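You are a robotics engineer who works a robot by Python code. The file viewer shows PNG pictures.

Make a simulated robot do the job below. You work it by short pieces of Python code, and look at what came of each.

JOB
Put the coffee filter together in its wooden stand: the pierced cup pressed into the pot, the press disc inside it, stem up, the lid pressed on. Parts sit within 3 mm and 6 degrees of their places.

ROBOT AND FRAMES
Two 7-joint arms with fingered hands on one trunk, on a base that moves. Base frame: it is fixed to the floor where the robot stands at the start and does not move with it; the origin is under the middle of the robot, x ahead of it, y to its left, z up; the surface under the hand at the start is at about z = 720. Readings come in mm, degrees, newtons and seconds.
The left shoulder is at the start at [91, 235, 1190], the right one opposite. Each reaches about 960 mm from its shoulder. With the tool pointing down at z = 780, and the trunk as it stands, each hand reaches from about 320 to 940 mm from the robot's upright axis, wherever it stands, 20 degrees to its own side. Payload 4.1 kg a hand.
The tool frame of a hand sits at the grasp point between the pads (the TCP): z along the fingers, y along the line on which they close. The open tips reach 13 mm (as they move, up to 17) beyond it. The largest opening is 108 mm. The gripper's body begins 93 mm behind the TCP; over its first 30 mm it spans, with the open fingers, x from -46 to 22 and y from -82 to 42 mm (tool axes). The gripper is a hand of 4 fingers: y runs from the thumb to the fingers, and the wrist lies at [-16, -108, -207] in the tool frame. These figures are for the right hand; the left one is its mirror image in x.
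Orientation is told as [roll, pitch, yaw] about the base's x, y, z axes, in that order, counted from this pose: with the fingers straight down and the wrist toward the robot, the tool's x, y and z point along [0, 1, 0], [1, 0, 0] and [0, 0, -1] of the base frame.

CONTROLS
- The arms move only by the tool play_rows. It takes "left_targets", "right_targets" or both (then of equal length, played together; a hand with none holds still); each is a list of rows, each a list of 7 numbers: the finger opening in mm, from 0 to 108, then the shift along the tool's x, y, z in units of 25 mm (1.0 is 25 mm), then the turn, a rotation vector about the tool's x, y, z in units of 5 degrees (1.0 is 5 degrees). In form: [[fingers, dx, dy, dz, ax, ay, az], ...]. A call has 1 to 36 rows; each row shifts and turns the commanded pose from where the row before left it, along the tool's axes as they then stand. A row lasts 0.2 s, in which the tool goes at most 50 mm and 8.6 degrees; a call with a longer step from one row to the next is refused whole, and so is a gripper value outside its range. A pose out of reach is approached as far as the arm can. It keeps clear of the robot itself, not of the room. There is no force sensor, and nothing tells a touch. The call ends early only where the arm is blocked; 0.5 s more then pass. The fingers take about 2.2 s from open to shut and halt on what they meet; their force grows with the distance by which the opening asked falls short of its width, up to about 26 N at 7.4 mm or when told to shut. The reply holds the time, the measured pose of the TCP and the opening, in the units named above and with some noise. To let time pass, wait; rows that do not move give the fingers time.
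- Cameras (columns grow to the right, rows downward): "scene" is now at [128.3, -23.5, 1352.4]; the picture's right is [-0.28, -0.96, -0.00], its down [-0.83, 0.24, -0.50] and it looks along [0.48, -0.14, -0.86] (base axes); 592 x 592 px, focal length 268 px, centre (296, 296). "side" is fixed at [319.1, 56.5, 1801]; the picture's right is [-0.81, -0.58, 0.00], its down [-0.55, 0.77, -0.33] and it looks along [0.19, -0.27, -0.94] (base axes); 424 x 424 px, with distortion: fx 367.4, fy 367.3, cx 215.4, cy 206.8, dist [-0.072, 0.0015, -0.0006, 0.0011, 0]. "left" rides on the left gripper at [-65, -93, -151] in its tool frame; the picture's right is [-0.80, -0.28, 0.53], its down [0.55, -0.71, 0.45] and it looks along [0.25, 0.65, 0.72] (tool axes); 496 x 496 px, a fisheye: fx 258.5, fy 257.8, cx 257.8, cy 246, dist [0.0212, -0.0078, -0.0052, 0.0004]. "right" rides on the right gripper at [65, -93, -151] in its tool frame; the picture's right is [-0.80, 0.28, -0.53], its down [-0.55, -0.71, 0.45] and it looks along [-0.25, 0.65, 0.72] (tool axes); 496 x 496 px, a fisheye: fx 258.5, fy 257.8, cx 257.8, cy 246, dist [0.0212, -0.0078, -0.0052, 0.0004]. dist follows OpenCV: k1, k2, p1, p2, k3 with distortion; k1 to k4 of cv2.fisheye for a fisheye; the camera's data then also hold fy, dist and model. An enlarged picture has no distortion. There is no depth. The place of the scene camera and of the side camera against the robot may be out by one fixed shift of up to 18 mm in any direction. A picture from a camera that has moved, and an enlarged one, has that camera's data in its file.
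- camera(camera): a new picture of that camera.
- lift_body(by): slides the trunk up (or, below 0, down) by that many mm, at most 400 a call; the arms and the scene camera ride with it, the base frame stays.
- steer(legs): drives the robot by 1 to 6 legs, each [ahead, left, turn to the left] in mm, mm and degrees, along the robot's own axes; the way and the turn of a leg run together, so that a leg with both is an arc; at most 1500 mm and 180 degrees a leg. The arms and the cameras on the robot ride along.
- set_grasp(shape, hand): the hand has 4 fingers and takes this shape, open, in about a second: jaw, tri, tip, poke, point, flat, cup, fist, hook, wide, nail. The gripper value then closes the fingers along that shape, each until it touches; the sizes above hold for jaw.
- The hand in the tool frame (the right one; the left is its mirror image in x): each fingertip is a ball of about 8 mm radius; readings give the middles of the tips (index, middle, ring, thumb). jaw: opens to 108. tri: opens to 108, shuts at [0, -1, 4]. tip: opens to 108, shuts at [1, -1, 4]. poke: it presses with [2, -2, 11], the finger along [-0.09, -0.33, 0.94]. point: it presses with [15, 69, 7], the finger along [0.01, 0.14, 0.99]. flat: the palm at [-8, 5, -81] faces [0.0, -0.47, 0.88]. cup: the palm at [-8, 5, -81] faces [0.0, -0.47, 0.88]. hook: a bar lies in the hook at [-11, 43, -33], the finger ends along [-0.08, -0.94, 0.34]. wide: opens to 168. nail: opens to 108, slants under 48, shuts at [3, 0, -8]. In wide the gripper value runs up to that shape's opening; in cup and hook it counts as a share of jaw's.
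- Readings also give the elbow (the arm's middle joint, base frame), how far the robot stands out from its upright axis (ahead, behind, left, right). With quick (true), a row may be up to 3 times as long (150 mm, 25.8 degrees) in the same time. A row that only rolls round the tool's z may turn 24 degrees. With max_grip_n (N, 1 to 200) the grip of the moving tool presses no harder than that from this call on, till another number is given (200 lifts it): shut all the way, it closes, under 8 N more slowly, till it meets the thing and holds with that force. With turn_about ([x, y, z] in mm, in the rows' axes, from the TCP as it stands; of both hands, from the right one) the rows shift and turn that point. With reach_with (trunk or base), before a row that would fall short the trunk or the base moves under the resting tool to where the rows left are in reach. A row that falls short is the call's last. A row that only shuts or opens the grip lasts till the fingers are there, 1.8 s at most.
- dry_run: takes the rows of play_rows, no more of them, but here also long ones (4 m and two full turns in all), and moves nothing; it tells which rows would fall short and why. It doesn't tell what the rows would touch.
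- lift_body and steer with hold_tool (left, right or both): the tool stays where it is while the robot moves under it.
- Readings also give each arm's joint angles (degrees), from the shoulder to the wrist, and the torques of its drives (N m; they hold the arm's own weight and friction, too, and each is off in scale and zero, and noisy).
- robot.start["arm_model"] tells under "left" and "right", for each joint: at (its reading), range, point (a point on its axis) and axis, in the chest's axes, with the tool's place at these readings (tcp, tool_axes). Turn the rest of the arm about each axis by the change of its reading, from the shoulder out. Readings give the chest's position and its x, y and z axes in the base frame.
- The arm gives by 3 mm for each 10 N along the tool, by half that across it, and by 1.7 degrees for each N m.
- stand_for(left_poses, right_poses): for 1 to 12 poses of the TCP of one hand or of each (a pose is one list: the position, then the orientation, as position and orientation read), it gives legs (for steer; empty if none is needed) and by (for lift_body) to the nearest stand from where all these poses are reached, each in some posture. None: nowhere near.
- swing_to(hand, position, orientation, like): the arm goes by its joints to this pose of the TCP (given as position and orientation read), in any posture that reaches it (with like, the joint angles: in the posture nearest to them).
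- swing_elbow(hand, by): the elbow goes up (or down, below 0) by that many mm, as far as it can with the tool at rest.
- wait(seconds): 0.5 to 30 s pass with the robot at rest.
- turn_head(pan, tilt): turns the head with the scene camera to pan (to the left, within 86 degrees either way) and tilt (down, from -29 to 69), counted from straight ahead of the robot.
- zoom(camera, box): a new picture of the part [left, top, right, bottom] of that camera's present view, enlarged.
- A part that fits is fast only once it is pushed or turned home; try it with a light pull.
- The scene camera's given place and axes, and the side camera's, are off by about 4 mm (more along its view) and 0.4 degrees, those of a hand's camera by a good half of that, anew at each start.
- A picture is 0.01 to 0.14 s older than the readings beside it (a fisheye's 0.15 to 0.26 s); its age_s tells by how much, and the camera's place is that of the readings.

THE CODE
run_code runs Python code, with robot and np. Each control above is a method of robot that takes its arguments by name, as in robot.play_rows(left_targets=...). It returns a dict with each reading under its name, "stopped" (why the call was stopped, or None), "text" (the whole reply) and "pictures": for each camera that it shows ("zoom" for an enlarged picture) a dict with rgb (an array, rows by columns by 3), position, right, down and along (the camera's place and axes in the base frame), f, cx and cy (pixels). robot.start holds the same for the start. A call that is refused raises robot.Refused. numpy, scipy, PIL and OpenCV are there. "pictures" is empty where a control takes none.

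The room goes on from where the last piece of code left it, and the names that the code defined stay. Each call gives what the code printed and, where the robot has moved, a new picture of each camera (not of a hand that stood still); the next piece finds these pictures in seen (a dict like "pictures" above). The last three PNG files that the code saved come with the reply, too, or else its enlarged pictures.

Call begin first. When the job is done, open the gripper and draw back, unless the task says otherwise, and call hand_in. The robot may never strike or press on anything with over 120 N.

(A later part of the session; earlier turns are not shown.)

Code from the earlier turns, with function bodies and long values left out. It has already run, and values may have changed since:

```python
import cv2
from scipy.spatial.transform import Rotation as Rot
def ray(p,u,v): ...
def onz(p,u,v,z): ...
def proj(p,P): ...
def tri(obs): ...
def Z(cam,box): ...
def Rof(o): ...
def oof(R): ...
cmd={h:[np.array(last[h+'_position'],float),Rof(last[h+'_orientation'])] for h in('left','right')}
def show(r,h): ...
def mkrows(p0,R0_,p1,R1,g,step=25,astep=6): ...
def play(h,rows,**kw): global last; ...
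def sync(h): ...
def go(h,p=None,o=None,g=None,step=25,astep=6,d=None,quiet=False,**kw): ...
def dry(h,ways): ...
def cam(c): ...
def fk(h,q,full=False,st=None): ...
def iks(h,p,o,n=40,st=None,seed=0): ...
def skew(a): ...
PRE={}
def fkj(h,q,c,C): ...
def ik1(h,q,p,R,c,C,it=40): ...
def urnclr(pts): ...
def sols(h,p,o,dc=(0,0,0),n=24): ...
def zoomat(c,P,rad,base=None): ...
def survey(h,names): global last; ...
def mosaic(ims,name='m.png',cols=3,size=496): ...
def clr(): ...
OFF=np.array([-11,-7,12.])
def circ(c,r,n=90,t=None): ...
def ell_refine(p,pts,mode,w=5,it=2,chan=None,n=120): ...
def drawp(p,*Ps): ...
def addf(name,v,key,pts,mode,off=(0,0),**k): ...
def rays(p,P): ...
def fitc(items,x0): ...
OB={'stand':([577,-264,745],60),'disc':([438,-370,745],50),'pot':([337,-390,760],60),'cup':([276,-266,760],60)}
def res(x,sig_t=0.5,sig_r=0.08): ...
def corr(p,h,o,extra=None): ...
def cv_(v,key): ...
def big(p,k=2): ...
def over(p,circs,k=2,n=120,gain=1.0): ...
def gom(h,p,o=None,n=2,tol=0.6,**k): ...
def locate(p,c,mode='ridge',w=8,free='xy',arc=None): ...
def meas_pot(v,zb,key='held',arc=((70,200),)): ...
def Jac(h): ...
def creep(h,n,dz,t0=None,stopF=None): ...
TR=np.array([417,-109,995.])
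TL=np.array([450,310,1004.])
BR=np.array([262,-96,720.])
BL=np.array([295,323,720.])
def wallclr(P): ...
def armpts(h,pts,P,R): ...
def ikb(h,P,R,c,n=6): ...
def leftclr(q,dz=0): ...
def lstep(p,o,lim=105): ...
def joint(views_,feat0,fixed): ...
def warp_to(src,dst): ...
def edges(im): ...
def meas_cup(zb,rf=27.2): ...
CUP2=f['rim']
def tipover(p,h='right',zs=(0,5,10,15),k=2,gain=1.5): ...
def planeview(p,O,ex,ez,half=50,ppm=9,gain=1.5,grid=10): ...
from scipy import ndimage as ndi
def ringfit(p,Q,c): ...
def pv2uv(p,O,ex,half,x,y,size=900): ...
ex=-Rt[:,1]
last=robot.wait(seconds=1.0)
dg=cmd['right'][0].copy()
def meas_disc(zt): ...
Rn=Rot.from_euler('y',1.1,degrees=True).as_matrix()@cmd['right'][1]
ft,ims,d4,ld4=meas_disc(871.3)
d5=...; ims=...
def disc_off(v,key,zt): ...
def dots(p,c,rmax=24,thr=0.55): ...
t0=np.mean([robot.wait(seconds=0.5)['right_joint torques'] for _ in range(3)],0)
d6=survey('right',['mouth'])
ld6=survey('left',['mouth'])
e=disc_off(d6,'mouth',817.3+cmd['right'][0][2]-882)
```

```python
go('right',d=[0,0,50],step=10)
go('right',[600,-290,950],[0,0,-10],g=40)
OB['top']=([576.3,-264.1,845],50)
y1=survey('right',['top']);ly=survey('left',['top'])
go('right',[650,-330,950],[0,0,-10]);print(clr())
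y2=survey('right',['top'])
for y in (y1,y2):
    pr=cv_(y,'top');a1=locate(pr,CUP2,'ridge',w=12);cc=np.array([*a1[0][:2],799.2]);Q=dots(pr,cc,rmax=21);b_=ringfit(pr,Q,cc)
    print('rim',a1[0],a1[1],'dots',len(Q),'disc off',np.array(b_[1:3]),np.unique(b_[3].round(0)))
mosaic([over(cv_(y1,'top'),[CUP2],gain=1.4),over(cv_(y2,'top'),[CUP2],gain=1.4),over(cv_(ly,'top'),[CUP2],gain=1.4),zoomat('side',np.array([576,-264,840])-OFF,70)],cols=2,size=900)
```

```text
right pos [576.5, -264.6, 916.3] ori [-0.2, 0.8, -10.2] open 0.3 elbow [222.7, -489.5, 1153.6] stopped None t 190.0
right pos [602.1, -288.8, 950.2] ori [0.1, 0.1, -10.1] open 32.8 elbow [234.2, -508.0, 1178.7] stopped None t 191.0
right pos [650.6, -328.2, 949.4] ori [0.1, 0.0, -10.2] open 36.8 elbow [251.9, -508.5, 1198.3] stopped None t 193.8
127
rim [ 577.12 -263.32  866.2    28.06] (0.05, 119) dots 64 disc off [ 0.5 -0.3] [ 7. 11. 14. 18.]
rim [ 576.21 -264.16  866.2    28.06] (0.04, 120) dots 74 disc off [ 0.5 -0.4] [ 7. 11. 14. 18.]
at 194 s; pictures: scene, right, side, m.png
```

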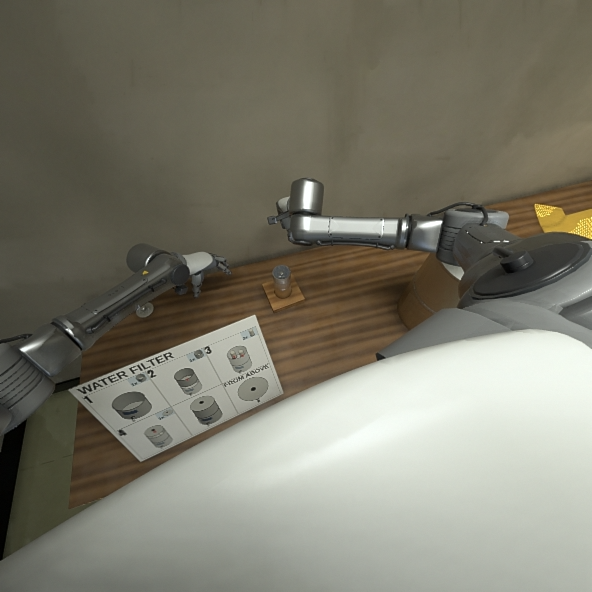

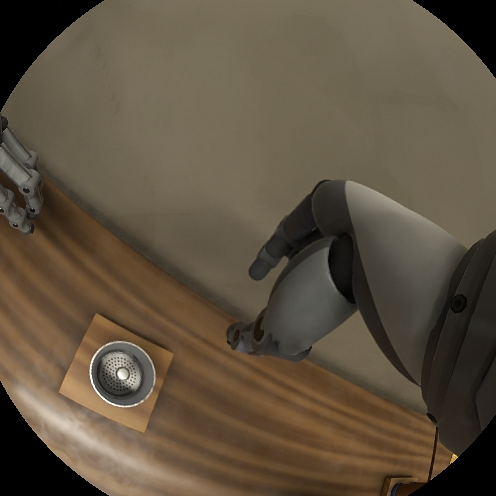

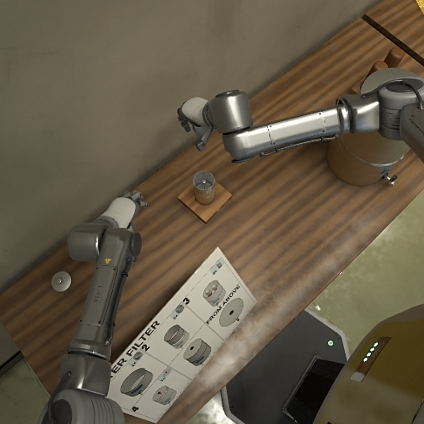

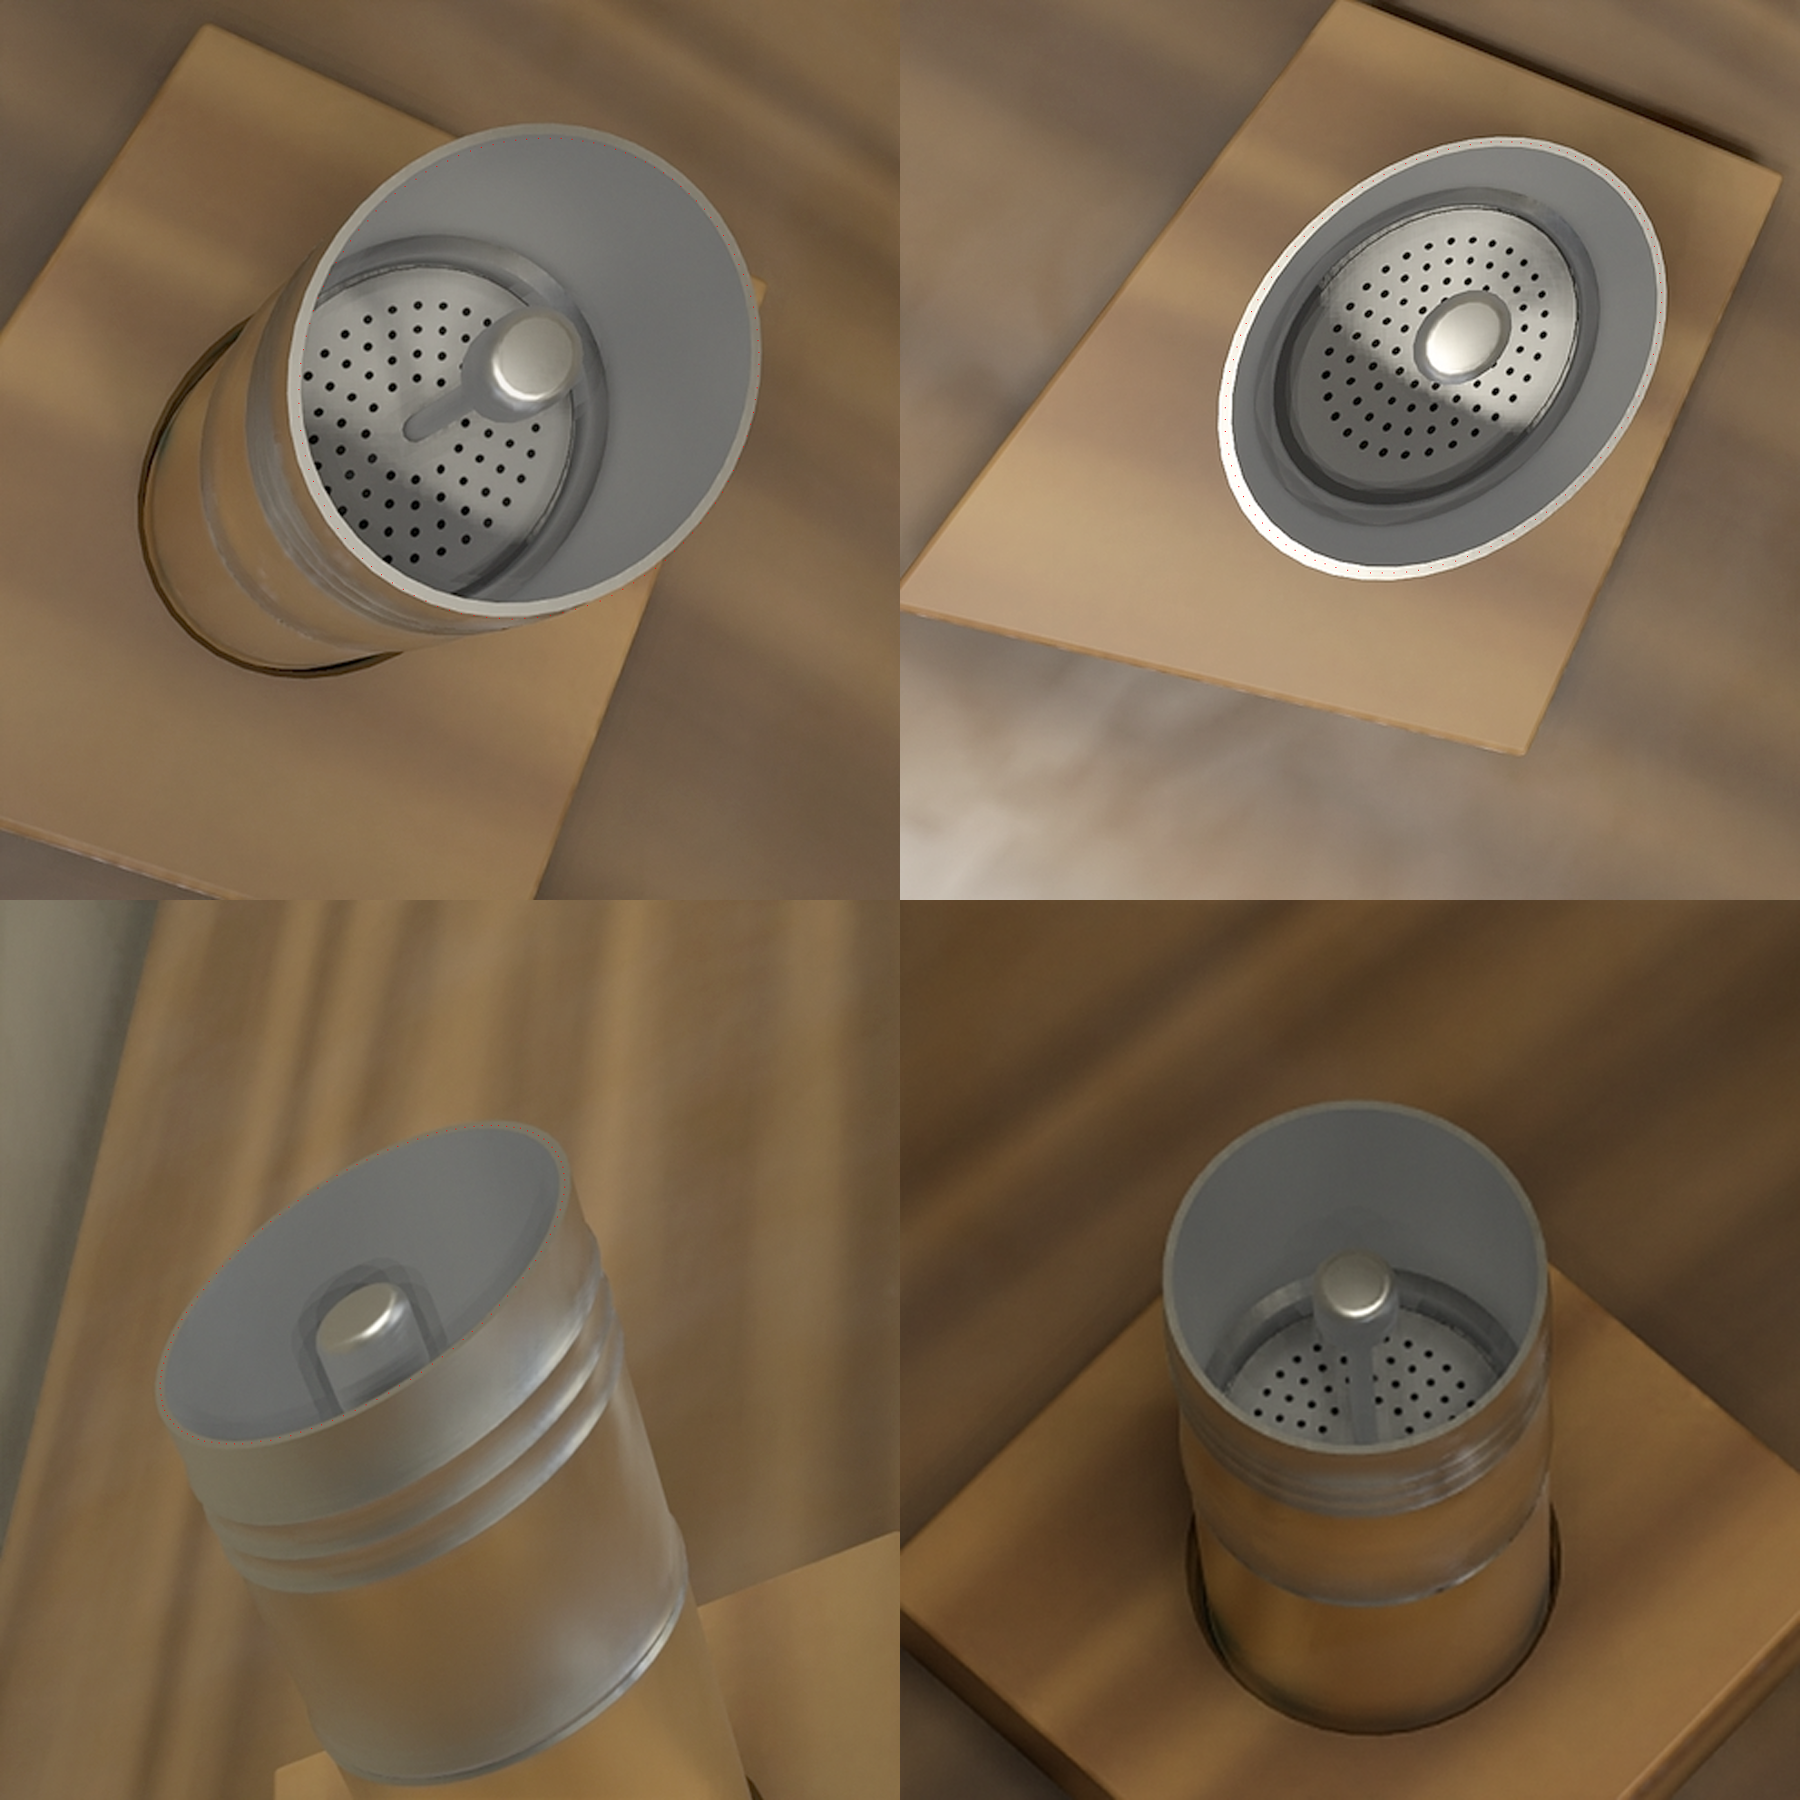

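```python
k=496/900
print('knob top',tri([(cv_(y1,'top'),533*k,355*k),(cv_(y2,'top'),(1463-900)*k,337*k),(cv_(ly,'top'),358*k,(1315-900)*k)]))
c=np.array(last['chest position']);C=np.array(last['chest axes']).T;print(c)
def ikall(h,P,R,c,n=30):
    rng=np.random.default_rng(0);out=[];rg=PRE[h][6]
    for i in range(n):
        q0=np.array([rng.uniform(20,130),rng.uniform(-10,70),rng.uniform(-145,-40),70,rng.uniform(-60,100),-40,rng.uniform(0,150)])
        q,pts=ik1(h,q0,np.array(P,float),R,c,C)
        if q is None: continue
        out.append((q,min((q-rg[:,0]).min(),(rg[:,1]-q).min()),pts))
    return out
for dz in (-60,-120,-180,-240):
  for o in ([0,0,0],[0,0,-25]):
    s_=[(leftclr(q,dz)['sheet_arm'],q,mg,pts) for q,mg,pts in ikall('left',[768,195,742],Rof(o),c+[0,0,dz]) if mg>8]
    s_.sort(key=lambda a:-a[0])
    for a in s_[:1]+s_[len(s_)//2:len(s_)//2+1]: print(dz,o,a[0],a[1].round(),round(a[2]),a[3][3].round())
```

```text
knob top (array([ 577.04, -263.91,  861.91]), [0.8, 0.6, 0.3])
[   6.4   -2.5 1404.7]
-60 [0, 0, 0] 103 [  62.   23. -123.   45.   30.  -18.  108.] 24 [ 423.  307. 1175.]
-60 [0, 0, 0] 47 [ 49.  23. -82.  45.  27. -29.  71.] 43 [ 382.  316. 1117.]
-60 [0, 0, -25] 102 [  61.   24. -120.   42.   58.   -1.   58.] 27 [ 420.  308. 1170.]
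-60 [0, 0, -25] 92 [  59.   22. -123.   30.   17.    9.  100.] 24 [ 410.  306. 1153.]
-120 [0, 0, 0] 108 [  69.   31. -122.   61.   29.  -24.  110.] 25 [ 441.  341. 1175.]
-120 [0, 0, 0] 35 [ 52.  31. -81.  61.  28. -39.  73.] 54 [ 390.  364. 1090.]
-120 [0, 0, -25] 112 [  67.   32. -123.   49.    5.    2.  112.] 24 [ 433.  351. 1163.]
-120 [0, 0, -25] 89 [  62.   34. -103.   59.   49.  -14.   53.] 44 [ 419.  368. 1144.]
-180 [0, 0, 0] 110 [  76.   37. -123.   73.   32.  -28.  109.] 24 [ 449.  362. 1171.]
-180 [0, 0, 0] 42 [ 53.  37. -77.  72.  30. -47.  70.] 60 [ 392.  393. 1055.]
-180 [0, 0, -25] 129 [  72.   38. -118.   52.  -41.   10.  155.] 17 [ 440.  374. 1152.]
-180 [0, 0, -25] 87 [ 64.  41. -97.  71.  50. -22.  50.] 50 [ 417.  401. 1118.]
-240 [0, 0, 0] 109 [  83.   41. -123.   81.   36.  -31.  107.] 24 [ 450.  375. 1163.]
-240 [0, 0, 0] 59 [ 57.  41. -76.  81.  34. -52.  70.] 63 [ 398.  415. 1029.]
-240 [0, 0, -25] 137 [  83.   41. -128.   62.  -31.    6.  154.] 18 [ 449.  379. 1161.]
-240 [0, 0, -25] 88 [ 67.  46. -93.  79.  53. -28.  48.] 54 [ 415.  425. 1091.]
at 194 s; pictures: none, as the robot has not moved
```

```python
go('right',[520,-330,1000],[0,0,-10])
def armover(p,h,off=OFF):
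    q=dict(p);q['position']=np.array(p['position'])+off
    P,R,pts,J=fkj(h,np.array(last[h+'_joint angles']),np.array(last['chest position']),np.array(last['chest axes']).T)
    ax=(J[3:]/300*180/np.pi).T
    q=big(q,2);im=np.ascontiguousarray(q['rgb'])
    uv=proj(q,np.vstack([pts,P]))
    for i in range(1,7): cv2.line(im,tuple(uv[i].astype(int)),tuple(uv[i+1].astype(int)),(255,0,0),1)
    for i in (3,5):
        a=proj(q,[pts[i]+ax[i]*s_ for s_ in(-100,-50,0,50,100)])
        for j,x in enumerate(a): cv2.circle(im,tuple(x.astype(int)),3,(0,255,0) if j>2 else (0,128,255) if j<2 else (255,255,0),-1)
    for X in proj(q,[TR,TL,BR,BL]): cv2.circle(im,tuple(X.astype(int)),3,(255,0,255),-1)
    return im
last=robot.turn_head(pan=10,tilt=50)
a=zoomat('side',np.array([500,230,1100.]),330);b=zoomat('scene',np.array([500,230,1100.]),330)
mosaic([armover(a,'left'),armover(b,'left')],cols=2,size=950)
print(last['left_joint angles'],leftclr(last['left_joint angles']))
```

```text
right pos [522.1, -328.2, 1001.1] ori [0.2, -0.2, -10.1] open 36.8 elbow [172.5, -565.5, 1228.4] stopped None t 196.0
[51.3, 17.5, -71.6, 68.5, 65.0, -38.1, -14.3] {'sheet_arm': 136, 'sheet_hand': 129, 'wall_arm': 193, 'wall_hand': 104, 'table': 137, 'ymin': -122}
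at 197 s; pictures: scene, right, side, m.png
```

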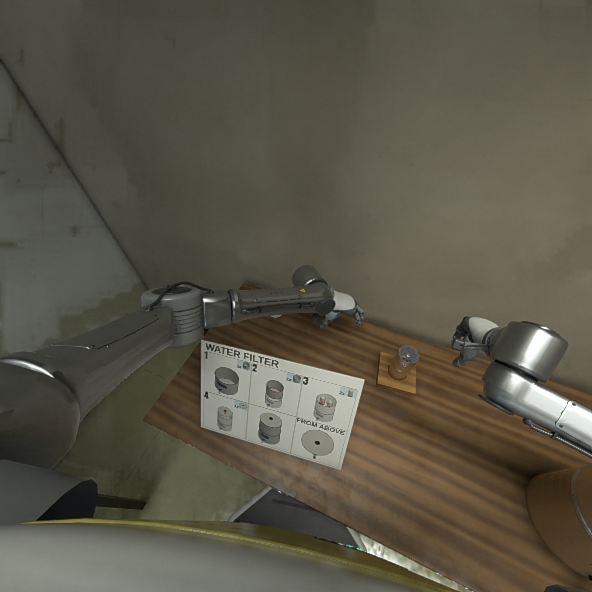

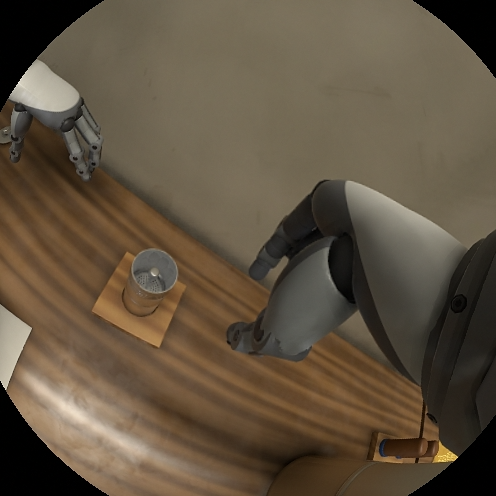

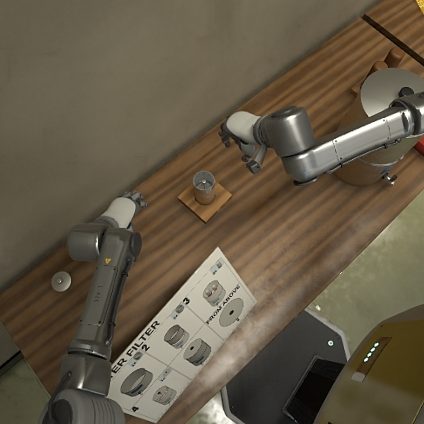

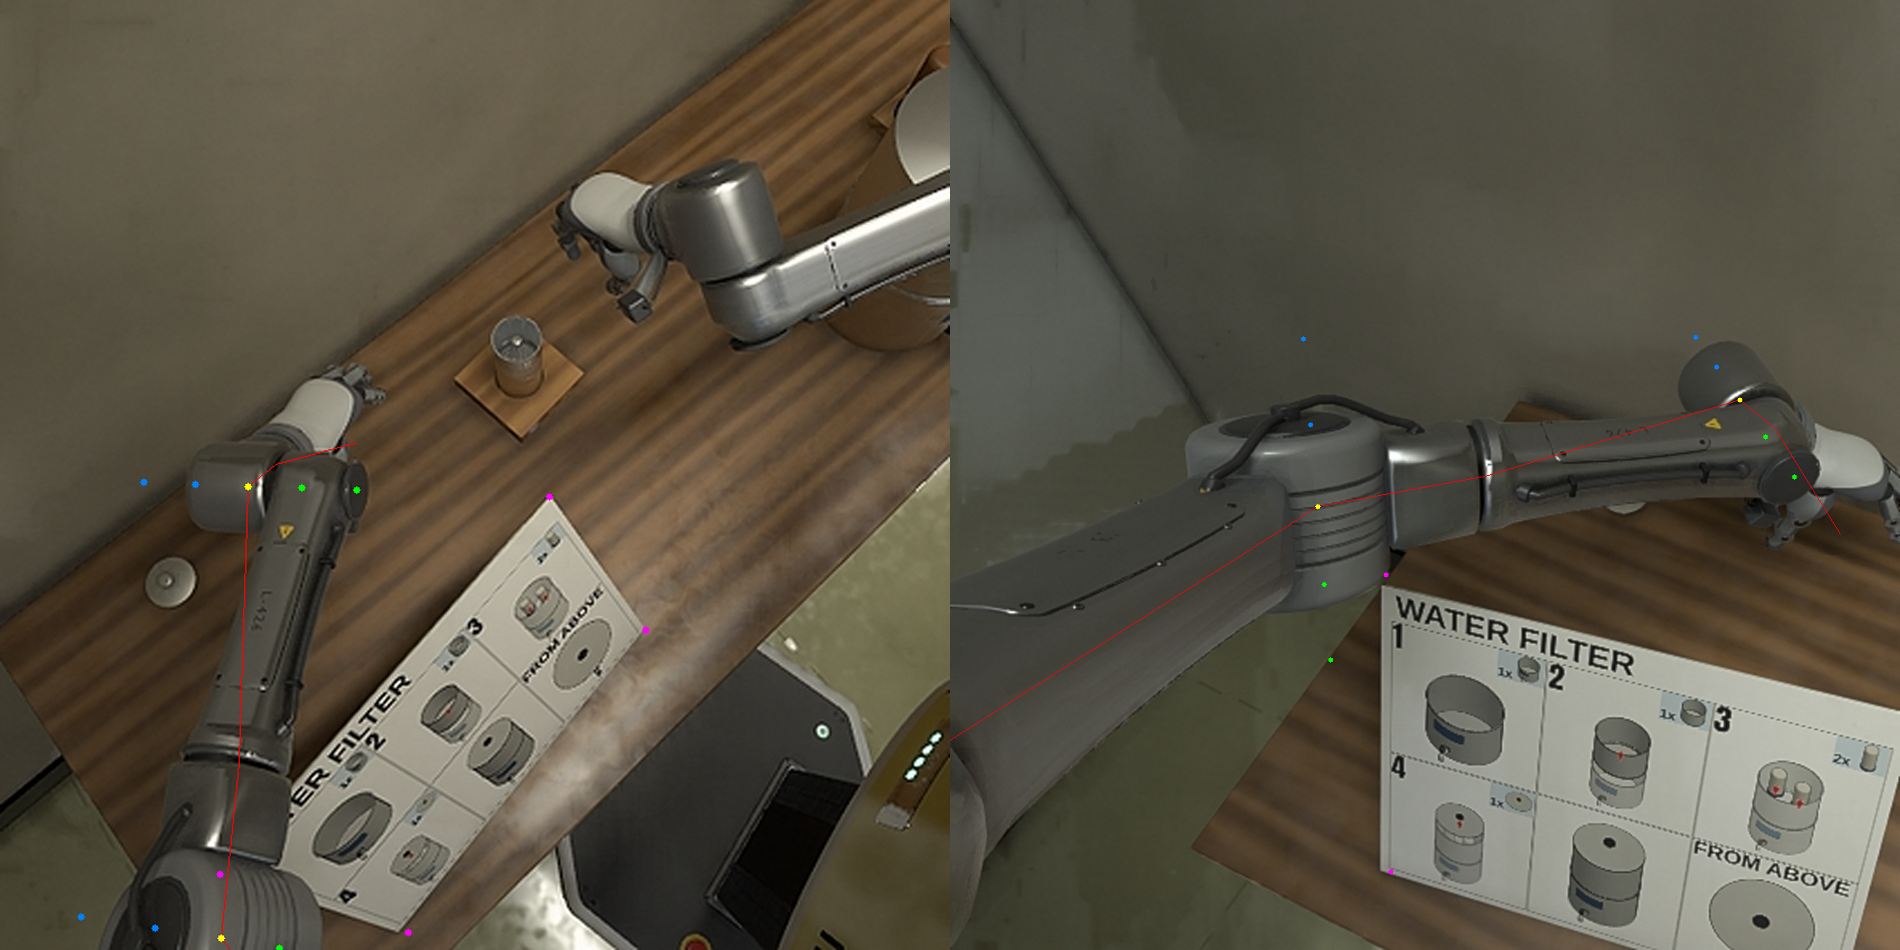

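```python
SH=np.array([BR+(BL-BR)*a+(TR-BR)*b_+(TL-BL-TR+BR)*a*b_ for a in np.linspace(0,1,30) for b_ in np.linspace(0,1,12)])
SH=np.vstack([SH,[[440+0.09*(y+100),y,z] for y in np.linspace(-100,310,12) for z in (730,800,870)]])
def spheres(h,q,c,C):
    P,R,pts,J=fkj(h,np.array(q,float),c,C);ax=(J[3:]/300*180/np.pi).T;s_=-1 if h=='left' else 1
    sg=1 if h=='left' else SGR
    L=lambda a,b_,r,n=8:[np.r_[a+t*(b_-a),r] for t in np.linspace(0,1,n)]
    arm=L(pts[1],pts[3],55)+L(pts[3]-25*ax[3],pts[3]+25*ax[3],68,3)+L(pts[3],pts[4],48,4)+L(pts[4],pts[5]+sg*62*ax[5],48,12)+L(pts[5]-25*ax[5]*sg,pts[5]+70*ax[5]*sg,48,4)+L(pts[5],pts[6],45,2)
    hand=[np.r_[P+R@np.array(x),r] for x,r in [([s_*65,-93,-151],25),([s_*-15,-20,-100],50),([s_*-15,-60,-150],50),([s_*-10,35,-70],30)]]
    return np.array(arm),np.array(hand),P,R,pts
SGR=1
def lclr(q=None,dz=0):
    q=last['left_joint angles'] if q is None else q
    arm,hand,P,R,pts=spheres('left',q,np.array(last['chest position'])+[0,0,dz],np.array(last['chest axes']).T)
    ds=lambda S_:(np.linalg.norm(S_[:,None,:3]-SH[None],axis=2).min(1)-S_[:,3]).min()
    A=np.vstack([arm,hand])
    return dict(sheet=round(min(ds(arm),ds(hand))),wall=round((wallclr(A[:,:3])-A[:,3]).min()))
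print(lclr())
for dz in (-80,-160):
  for yaw in (15,0,-15,-35):
    for pitch in (0,12):
      o=oof(Rot.from_euler('z',yaw,degrees=True).as_matrix()@Rof([0,pitch,0]))
      s_=[(lclr(q,dz),q,mg,pts) for q,mg,pts in ikall('left',[768,195,742],Rof(o),c+[0,0,dz],20) if mg>8]
      s_.sort(key=lambda a:-a[0]['sheet'])
      for a in s_[:1]+s_[len(s_)//2:len(s_)//2+1]: print(dz,yaw,pitch,a[0],a[1].round(),round(a[2]),a[3][3].round())
```

```text
{'sheet': 86, 'wall': 108}
-80 15 0 {'sheet': 57, 'wall': 47} [  68.   23. -129.   53.   39.  -29.  121.] 18 [ 441.  294. 1187.]
-80 15 0 {'sheet': -13, 'wall': 47} [ 49.  23. -79.  49.  23. -43.  85.] 46 [ 384.  315. 1100.]
-80 15 12 {'sheet': 80, 'wall': 35} [  68.   18. -123.   42.   79.  -29.   79.] 24 [ 441.  263. 1179.]
-80 15 12 {'sheet': 29, 'wall': 35} [ 55.  18. -80.  38.  50. -44.  64.] 36 [ 408.  276. 1122.]
-80 0 0 {'sheet': 47, 'wall': 41} [  65.   26. -122.   51.   29.  -20.  109.] 25 [ 430.  321. 1176.]
-80 0 0 {'sheet': -10, 'wall': 41} [ 50.  26. -81.  51.  27. -33.  71.] 49 [ 384.  334. 1106.]
-80 0 12 {'sheet': 89, 'wall': 28} [  70.   17. -130.   42.   93.  -20.   59.] 17 [ 446.  257. 1189.]
-80 0 12 {'sheet': 38, 'wall': 28} [ 56.  20. -83.  39.  59. -38.  47.] 37 [ 412.  285. 1130.]
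-80 -15 0 {'sheet': 62, 'wall': 38} [  63.   26. -122.   34.  -27.    5.  152.] 20 [ 424.  322. 1164.]
-80 -15 0 {'sheet': 14, 'wall': 38} [ 55.  29. -94.  51.  39. -19.  60.] 49 [ 400.  344. 1134.]
-80 -15 12 {'sheet': 91, 'wall': 25} [  68.   17. -120.   36.  107.  -21.   22.] 27 [ 441.  257. 1177.]
-80 -15 12 {'sheet': 57, 'wall': 24} [ 60.  20. -91.  36.  78. -31.  23.] 34 [ 422.  280. 1145.]
-80 -35 0 {'sheet': 63, 'wall': 37} [  67.   23. -138.   43.   64.   12.   60.] 9 [ 437.  300. 1181.]
-80 -35 0 {'sheet': 48, 'wall': 37} [  62.   24. -127.   34.   27.   15.   86.] 20 [ 421.  315. 1155.]
-160 15 0 {'sheet': 64, 'wall': 47} [  78.   31. -128.   70.   39.  -35.  122.] 19 [ 459.  326. 1186.]
-160 15 0 {'sheet': -19, 'wall': 47} [ 54.  32. -79.  68.  27. -54.  87.] 55 [ 397.  367. 1064.]
-160 15 12 {'sheet': 88, 'wall': 35} [  78.   28. -123.   63.   70.  -33.   91.] 24 [ 463.  308. 1184.]
-160 15 12 {'sheet': 2, 'wall': 35} [ 58.  29. -77.  60.  47. -56.  71.] 52 [ 416.  343. 1081.]
-160 0 0 {'sheet': 53, 'wall': 42} [  74.   35. -122.   69.   31.  -27.  109.] 25 [ 447.  356. 1173.]
-160 0 0 {'sheet': -12, 'wall': 41} [ 52.  35. -77.  69.  29. -45.  70.] 58 [ 389.  384. 1064.]
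-160 0 12 {'sheet': 91, 'wall': 28} [  79.   29. -127.   63.   75.  -24.   76.] 20 [ 464.  309. 1191.]
-160 0 12 {'sheet': 12, 'wall': 28} [ 59.  31. -79.  61.  52. -49.  55.] 54 [ 417.  352. 1089.]
-160 -15 0 {'sheet': 86, 'wall': 38} [  78.   33. -136.   57.  -11.   -3.  149.] 11 [ 455.  342. 1189.]
-160 -15 0 {'sheet': 14, 'wall': 38} [ 58.  38. -89.  69.  39. -30.  61.] 58 [ 404.  395. 1100.]
-160 -15 12 {'sheet': 107, 'wall': 24} [  83.   25. -137.   61.   99.  -12.   47.] 10 [ 471.  280. 1207.]
-160 -15 12 {'sheet': 37, 'wall': 24} [ 63.  33. -88.  60.  65. -39.  38.] 56 [ 429.  354. 1115.]
-160 -35 0 {'sheet': 68, 'wall': 37} [  69.   36. -120.   51.   -3.   11.  110.] 27 [ 435.  370. 1149.]
-160 -35 0 {'sheet': 57, 'wall': 37} [  71.   37. -112.   66.   71.   -8.   33.] 35 [ 438.  372. 1161.]
-160 -35 12 {'sheet': 85, 'wall': 25} [  76.   29. -113.   54.  110.  -25.   -1.] 34 [ 459.  313. 1173.]
-160 -35 12 {'sheet': 32, 'wall': 25} [ 63.  31. -82.  55.  81. -39.   3.] 53 [ 431.  345. 1112.]
at 197 s; pictures: none, as the robot has not moved
```

```python
P,R,pts,J=fkj('right',np.array(last['right_joint angles']),c,C);ax=(J[3:]/300*180/np.pi).T;print(ax[5]);SGR=1 if ax[5][0]<0 else -1
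def rclr(q=None,dz=0):
    q=last['right_joint angles'] if q is None else q
    arm,hand,P,R,pts=spheres('right',q,np.array(last['chest position'])+[0,0,dz],np.array(last['chest axes']).T)
    A=np.vstack([arm,hand]);dr=np.linalg.norm(A[:,:2]-[250,-672],axis=1)
    d1=np.hypot(np.maximum(0,dr-120),np.maximum(0,A[:,2]-1060))-A[:,3];d2=np.hypot(np.maximum(0,dr-20),np.maximum(0,A[:,2]-1085))-A[:,3]
    return dict(urn=round(min(d1.min(),d2.min())),sheet=round((np.linalg.norm(A[:,None,:3]-SH[None],axis=2).min(1)-A[:,3]).min()))
print(rclr(),rclr(dz=-80))
go('left',[650,-30,1000],[0,0,-70],step=20);print(lclr())
go('left',[700,130,1040],[0,0,-25],step=20);print(lclr(),last['left_joint angles'])
go('right',[500,-310,1070],[0,0,-10]);print(rclr(),rclr(dz=-80),last['right_joint angles'])
OB['lid']=([768,195,735],55)
m0=survey('left',['lid'])
b=big(m0['base']);line=np.array([[780+0.2213*(y+225),y,721.5] for y in np.arange(-400,400,4.)])
mosaic([drawp(b,proj(b,line)),m0['lid']],cols=2,size=992)
```

```text
[ 0.72 -0.37  0.59]
{'urn': 81, 'sheet': 187} {'urn': 4, 'sheet': 136}
left pos [649.5, -30.3, 1002.8] ori [0.2, -0.2, -69.7] open 107.6 elbow [412.5, 347.9, 1243.3] stopped None t 199.6
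{'sheet': 157, 'wall': 115}
left pos [699.7, 130.1, 1038.3] ori [-0.3, -0.2, -25.2] open 107.6 elbow [360.5, 435.3, 1227.8] stopped None t 201.8
{'sheet': 166, 'wall': 92} [46.9, 41.4, -56.1, 99.7, 38.6, -61.0, 40.2]
right pos [502.3, -308.4, 1071.2] ori [0.0, -0.1, -10.2] open 36.8 elbow [184.3, -574.3, 1251.4] stopped None t 203.1
{'urn': 104, 'sheet': 231} {'urn': 24, 'sheet': 164} [18.7, 66.4, -44.4, 138.8, 20.9, -82.6, 78.7]
at 204 s; pictures: scene, right, left, side, m.png
```

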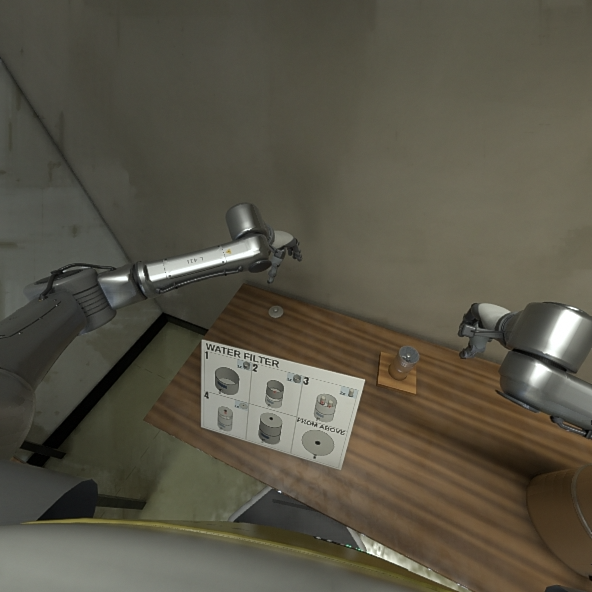

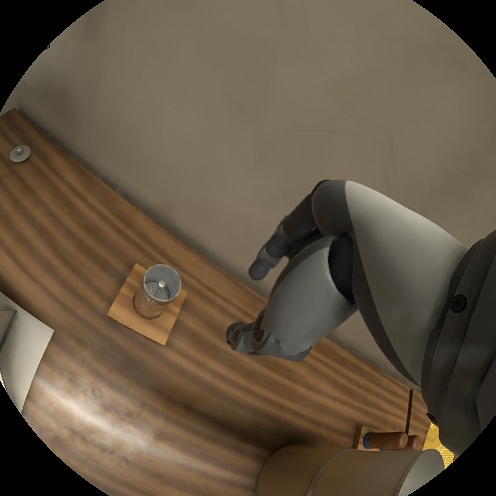

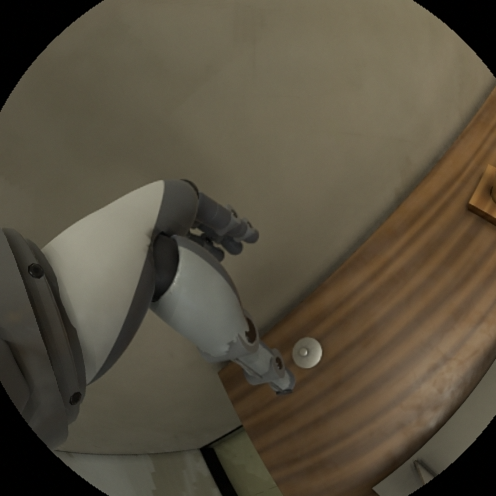

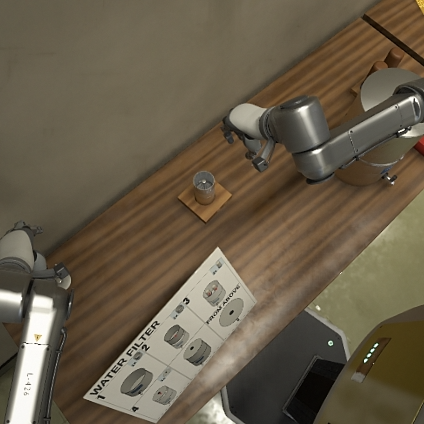

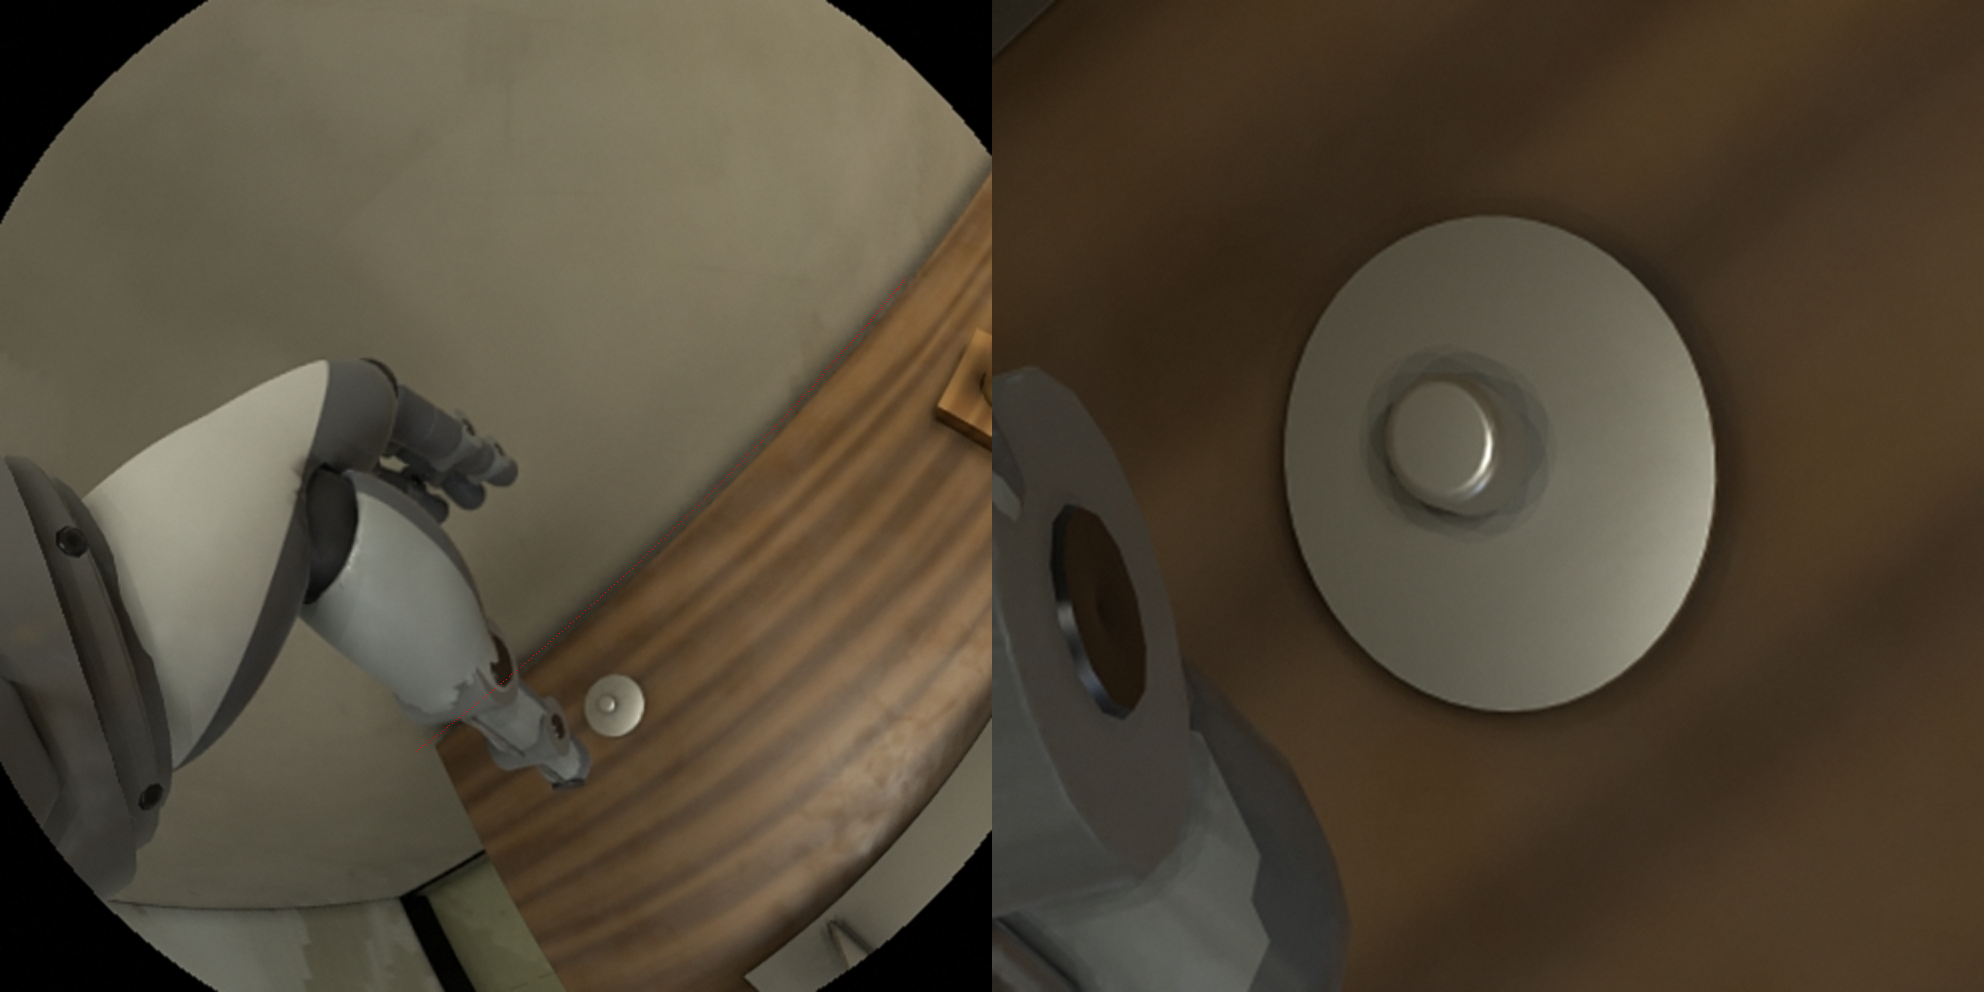

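```python
last=robot.swing_elbow(hand='right',by=120);show(last,'right');print(rclr(),rclr(dz=-80),last['right_joint angles'])
if rclr(dz=-80)['urn']>70:
    last=robot.lift_body(by=-80);show(last,'right');show(last,'left');print(rclr(),lclr(),last['chest position'])
    cmd['right'][0]=cmd['right'][0]+[0,0,-80];cmd['left'][0]=cmd['left'][0]+[0,0,-80]
    last=robot.set_grasp(shape='tri',hand='left')
    last=robot.swing_elbow(hand='left',by=130);show(last,'left');print(lclr(),last['left_joint angles'])
    go('left',[730,170,940],[0,0,-13],step=20,g=50);print(lclr(),last['left_joint angles'])
    m1=survey('left',['lid'])
```

```text
right pos [502.8, -307.9, 1070.8] ori [0.0, -0.1, -10.2] open 36.8 elbow [230.0, -591.7, 1370.4] stopped None t 204.8
{'urn': 205, 'sheet': 231} {'urn': 129, 'sheet': 164} [43.6, 79.6, -78.3, 139.1, 18.5, -70.9, 99.0]
right pos [502.9, -308.2, 992.5] ori [0.1, 0.0, -10.2] open 36.8 elbow [231.0, -592.0, 1294.7] stopped None t 206.3
left pos [699.8, 131.5, 958.9] ori [-0.2, -0.2, -25.3] open 107.6 elbow [360.9, 435.1, 1150.7] stopped None t 206.3
{'urn': 132, 'sheet': 166} {'sheet': 87, 'wall': 92} [5.3, -1.1, 1324.7]
left pos [699.2, 131.0, 958.4] ori [-0.2, -0.3, -25.3] open 105.4 elbow [402.8, 450.8, 1272.8] stopped None t 208.6
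{'sheet': 118, 'wall': 92} [68.5, 50.8, -90.1, 100.7, 39.9, -42.1, 64.3]
left pos [730.3, 169.2, 939.1] ori [-0.4, 0.1, -13.0] open 60.4 elbow [397.8, 446.4, 1254.0] stopped None t 209.6
{'sheet': 117, 'wall': 72} [65.2, 49.4, -87.5, 94.3, 37.7, -45.6, 70.9]
at 210 s; pictures: scene, right, left, side, 457_zoom.png
```

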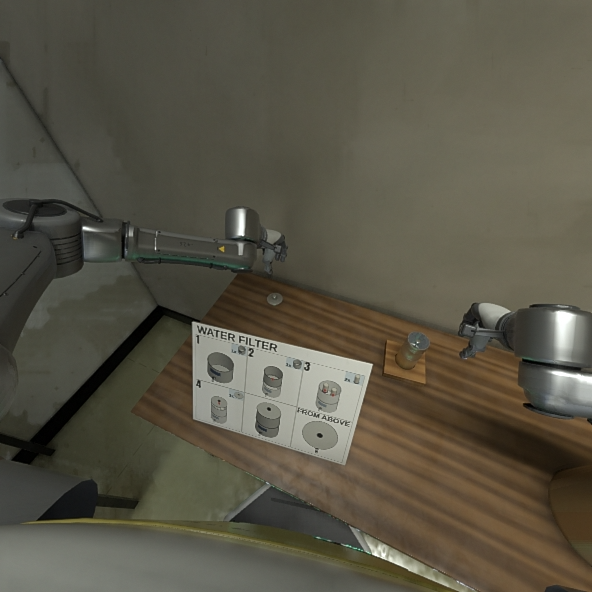

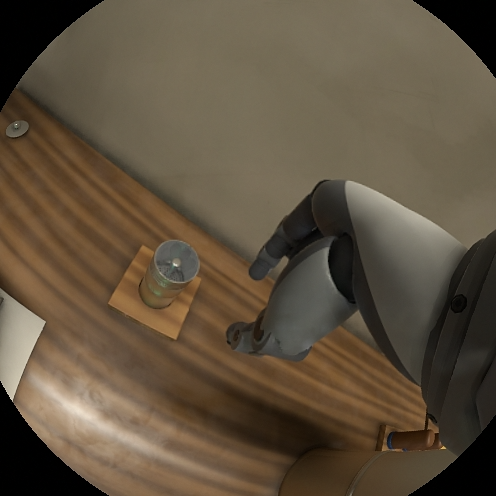

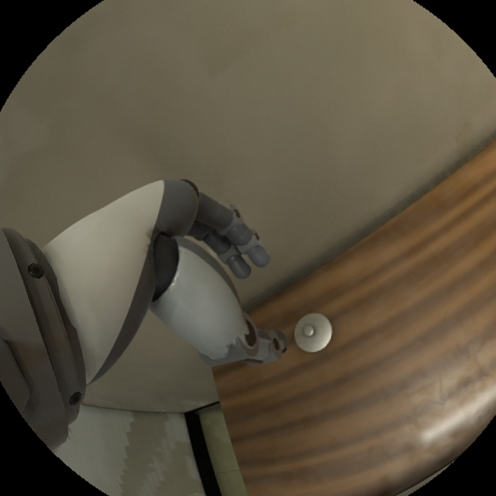

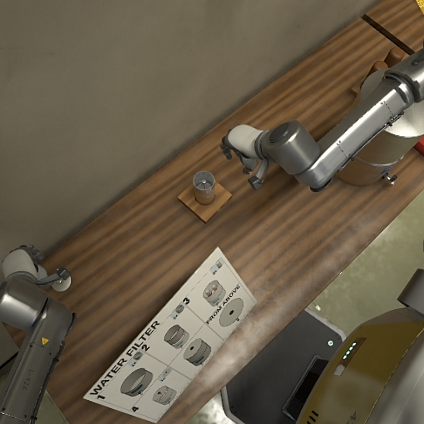

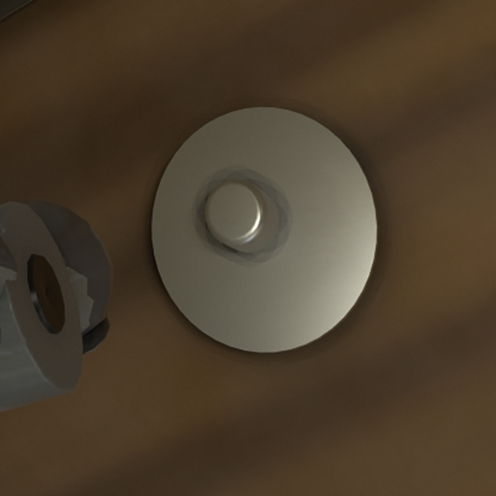

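```python
def lgo(p=None,o=None,lim=45,**k):
    r=go('left',p,o,**k);kk=lclr();print('    ',kk,r['left_joint angles'])
    assert r['stopped'] is None and kk['sheet']>lim and kk['wall']>18,'clearance'
    return r
last=robot.swing_elbow(hand='left',by=50);print(lclr(),last['left_joint angles'])
lgo([690,210,880],[0,0,-13],step=20)
m2=survey('left',['lid'])
lgo([768,195,860],[0,0,-13],step=20)
m3=survey('left',['lid'])
OB['lid2']=([768,195,735],45)
mr=survey('right',['lid2'])
zc_=zoomat('scene',np.array([768,195,735])-OFF,55)
mosaic([m2['lid'],m3['lid'],mr['lid2'],zc_],cols=2,size=800)
```

```text
{'sheet': 115, 'wall': 72} [75.6, 49.5, -104.7, 93.8, 35.5, -37.1, 84.2]
left pos [690.9, 211.6, 878.0] ori [-0.3, -0.1, -13.0] open 50.0 elbow [387.2, 463.5, 1265.3] stopped None t 212.6
     {'sheet': 47, 'wall': 118} [66.7, 53.1, -103.4, 94.9, 24.0, -35.0, 88.2]
left pos [766.7, 194.9, 858.5] ori [-0.3, -0.1, -13.0] open 50.0 elbow [424.3, 400.3, 1249.4] stopped None t 215.0
     {'sheet': 98, 'wall': 41} [69.6, 42.1, -106.4, 75.2, 36.0, -26.0, 80.5]
at 216 s; pictures: scene, left, side, m.png
```

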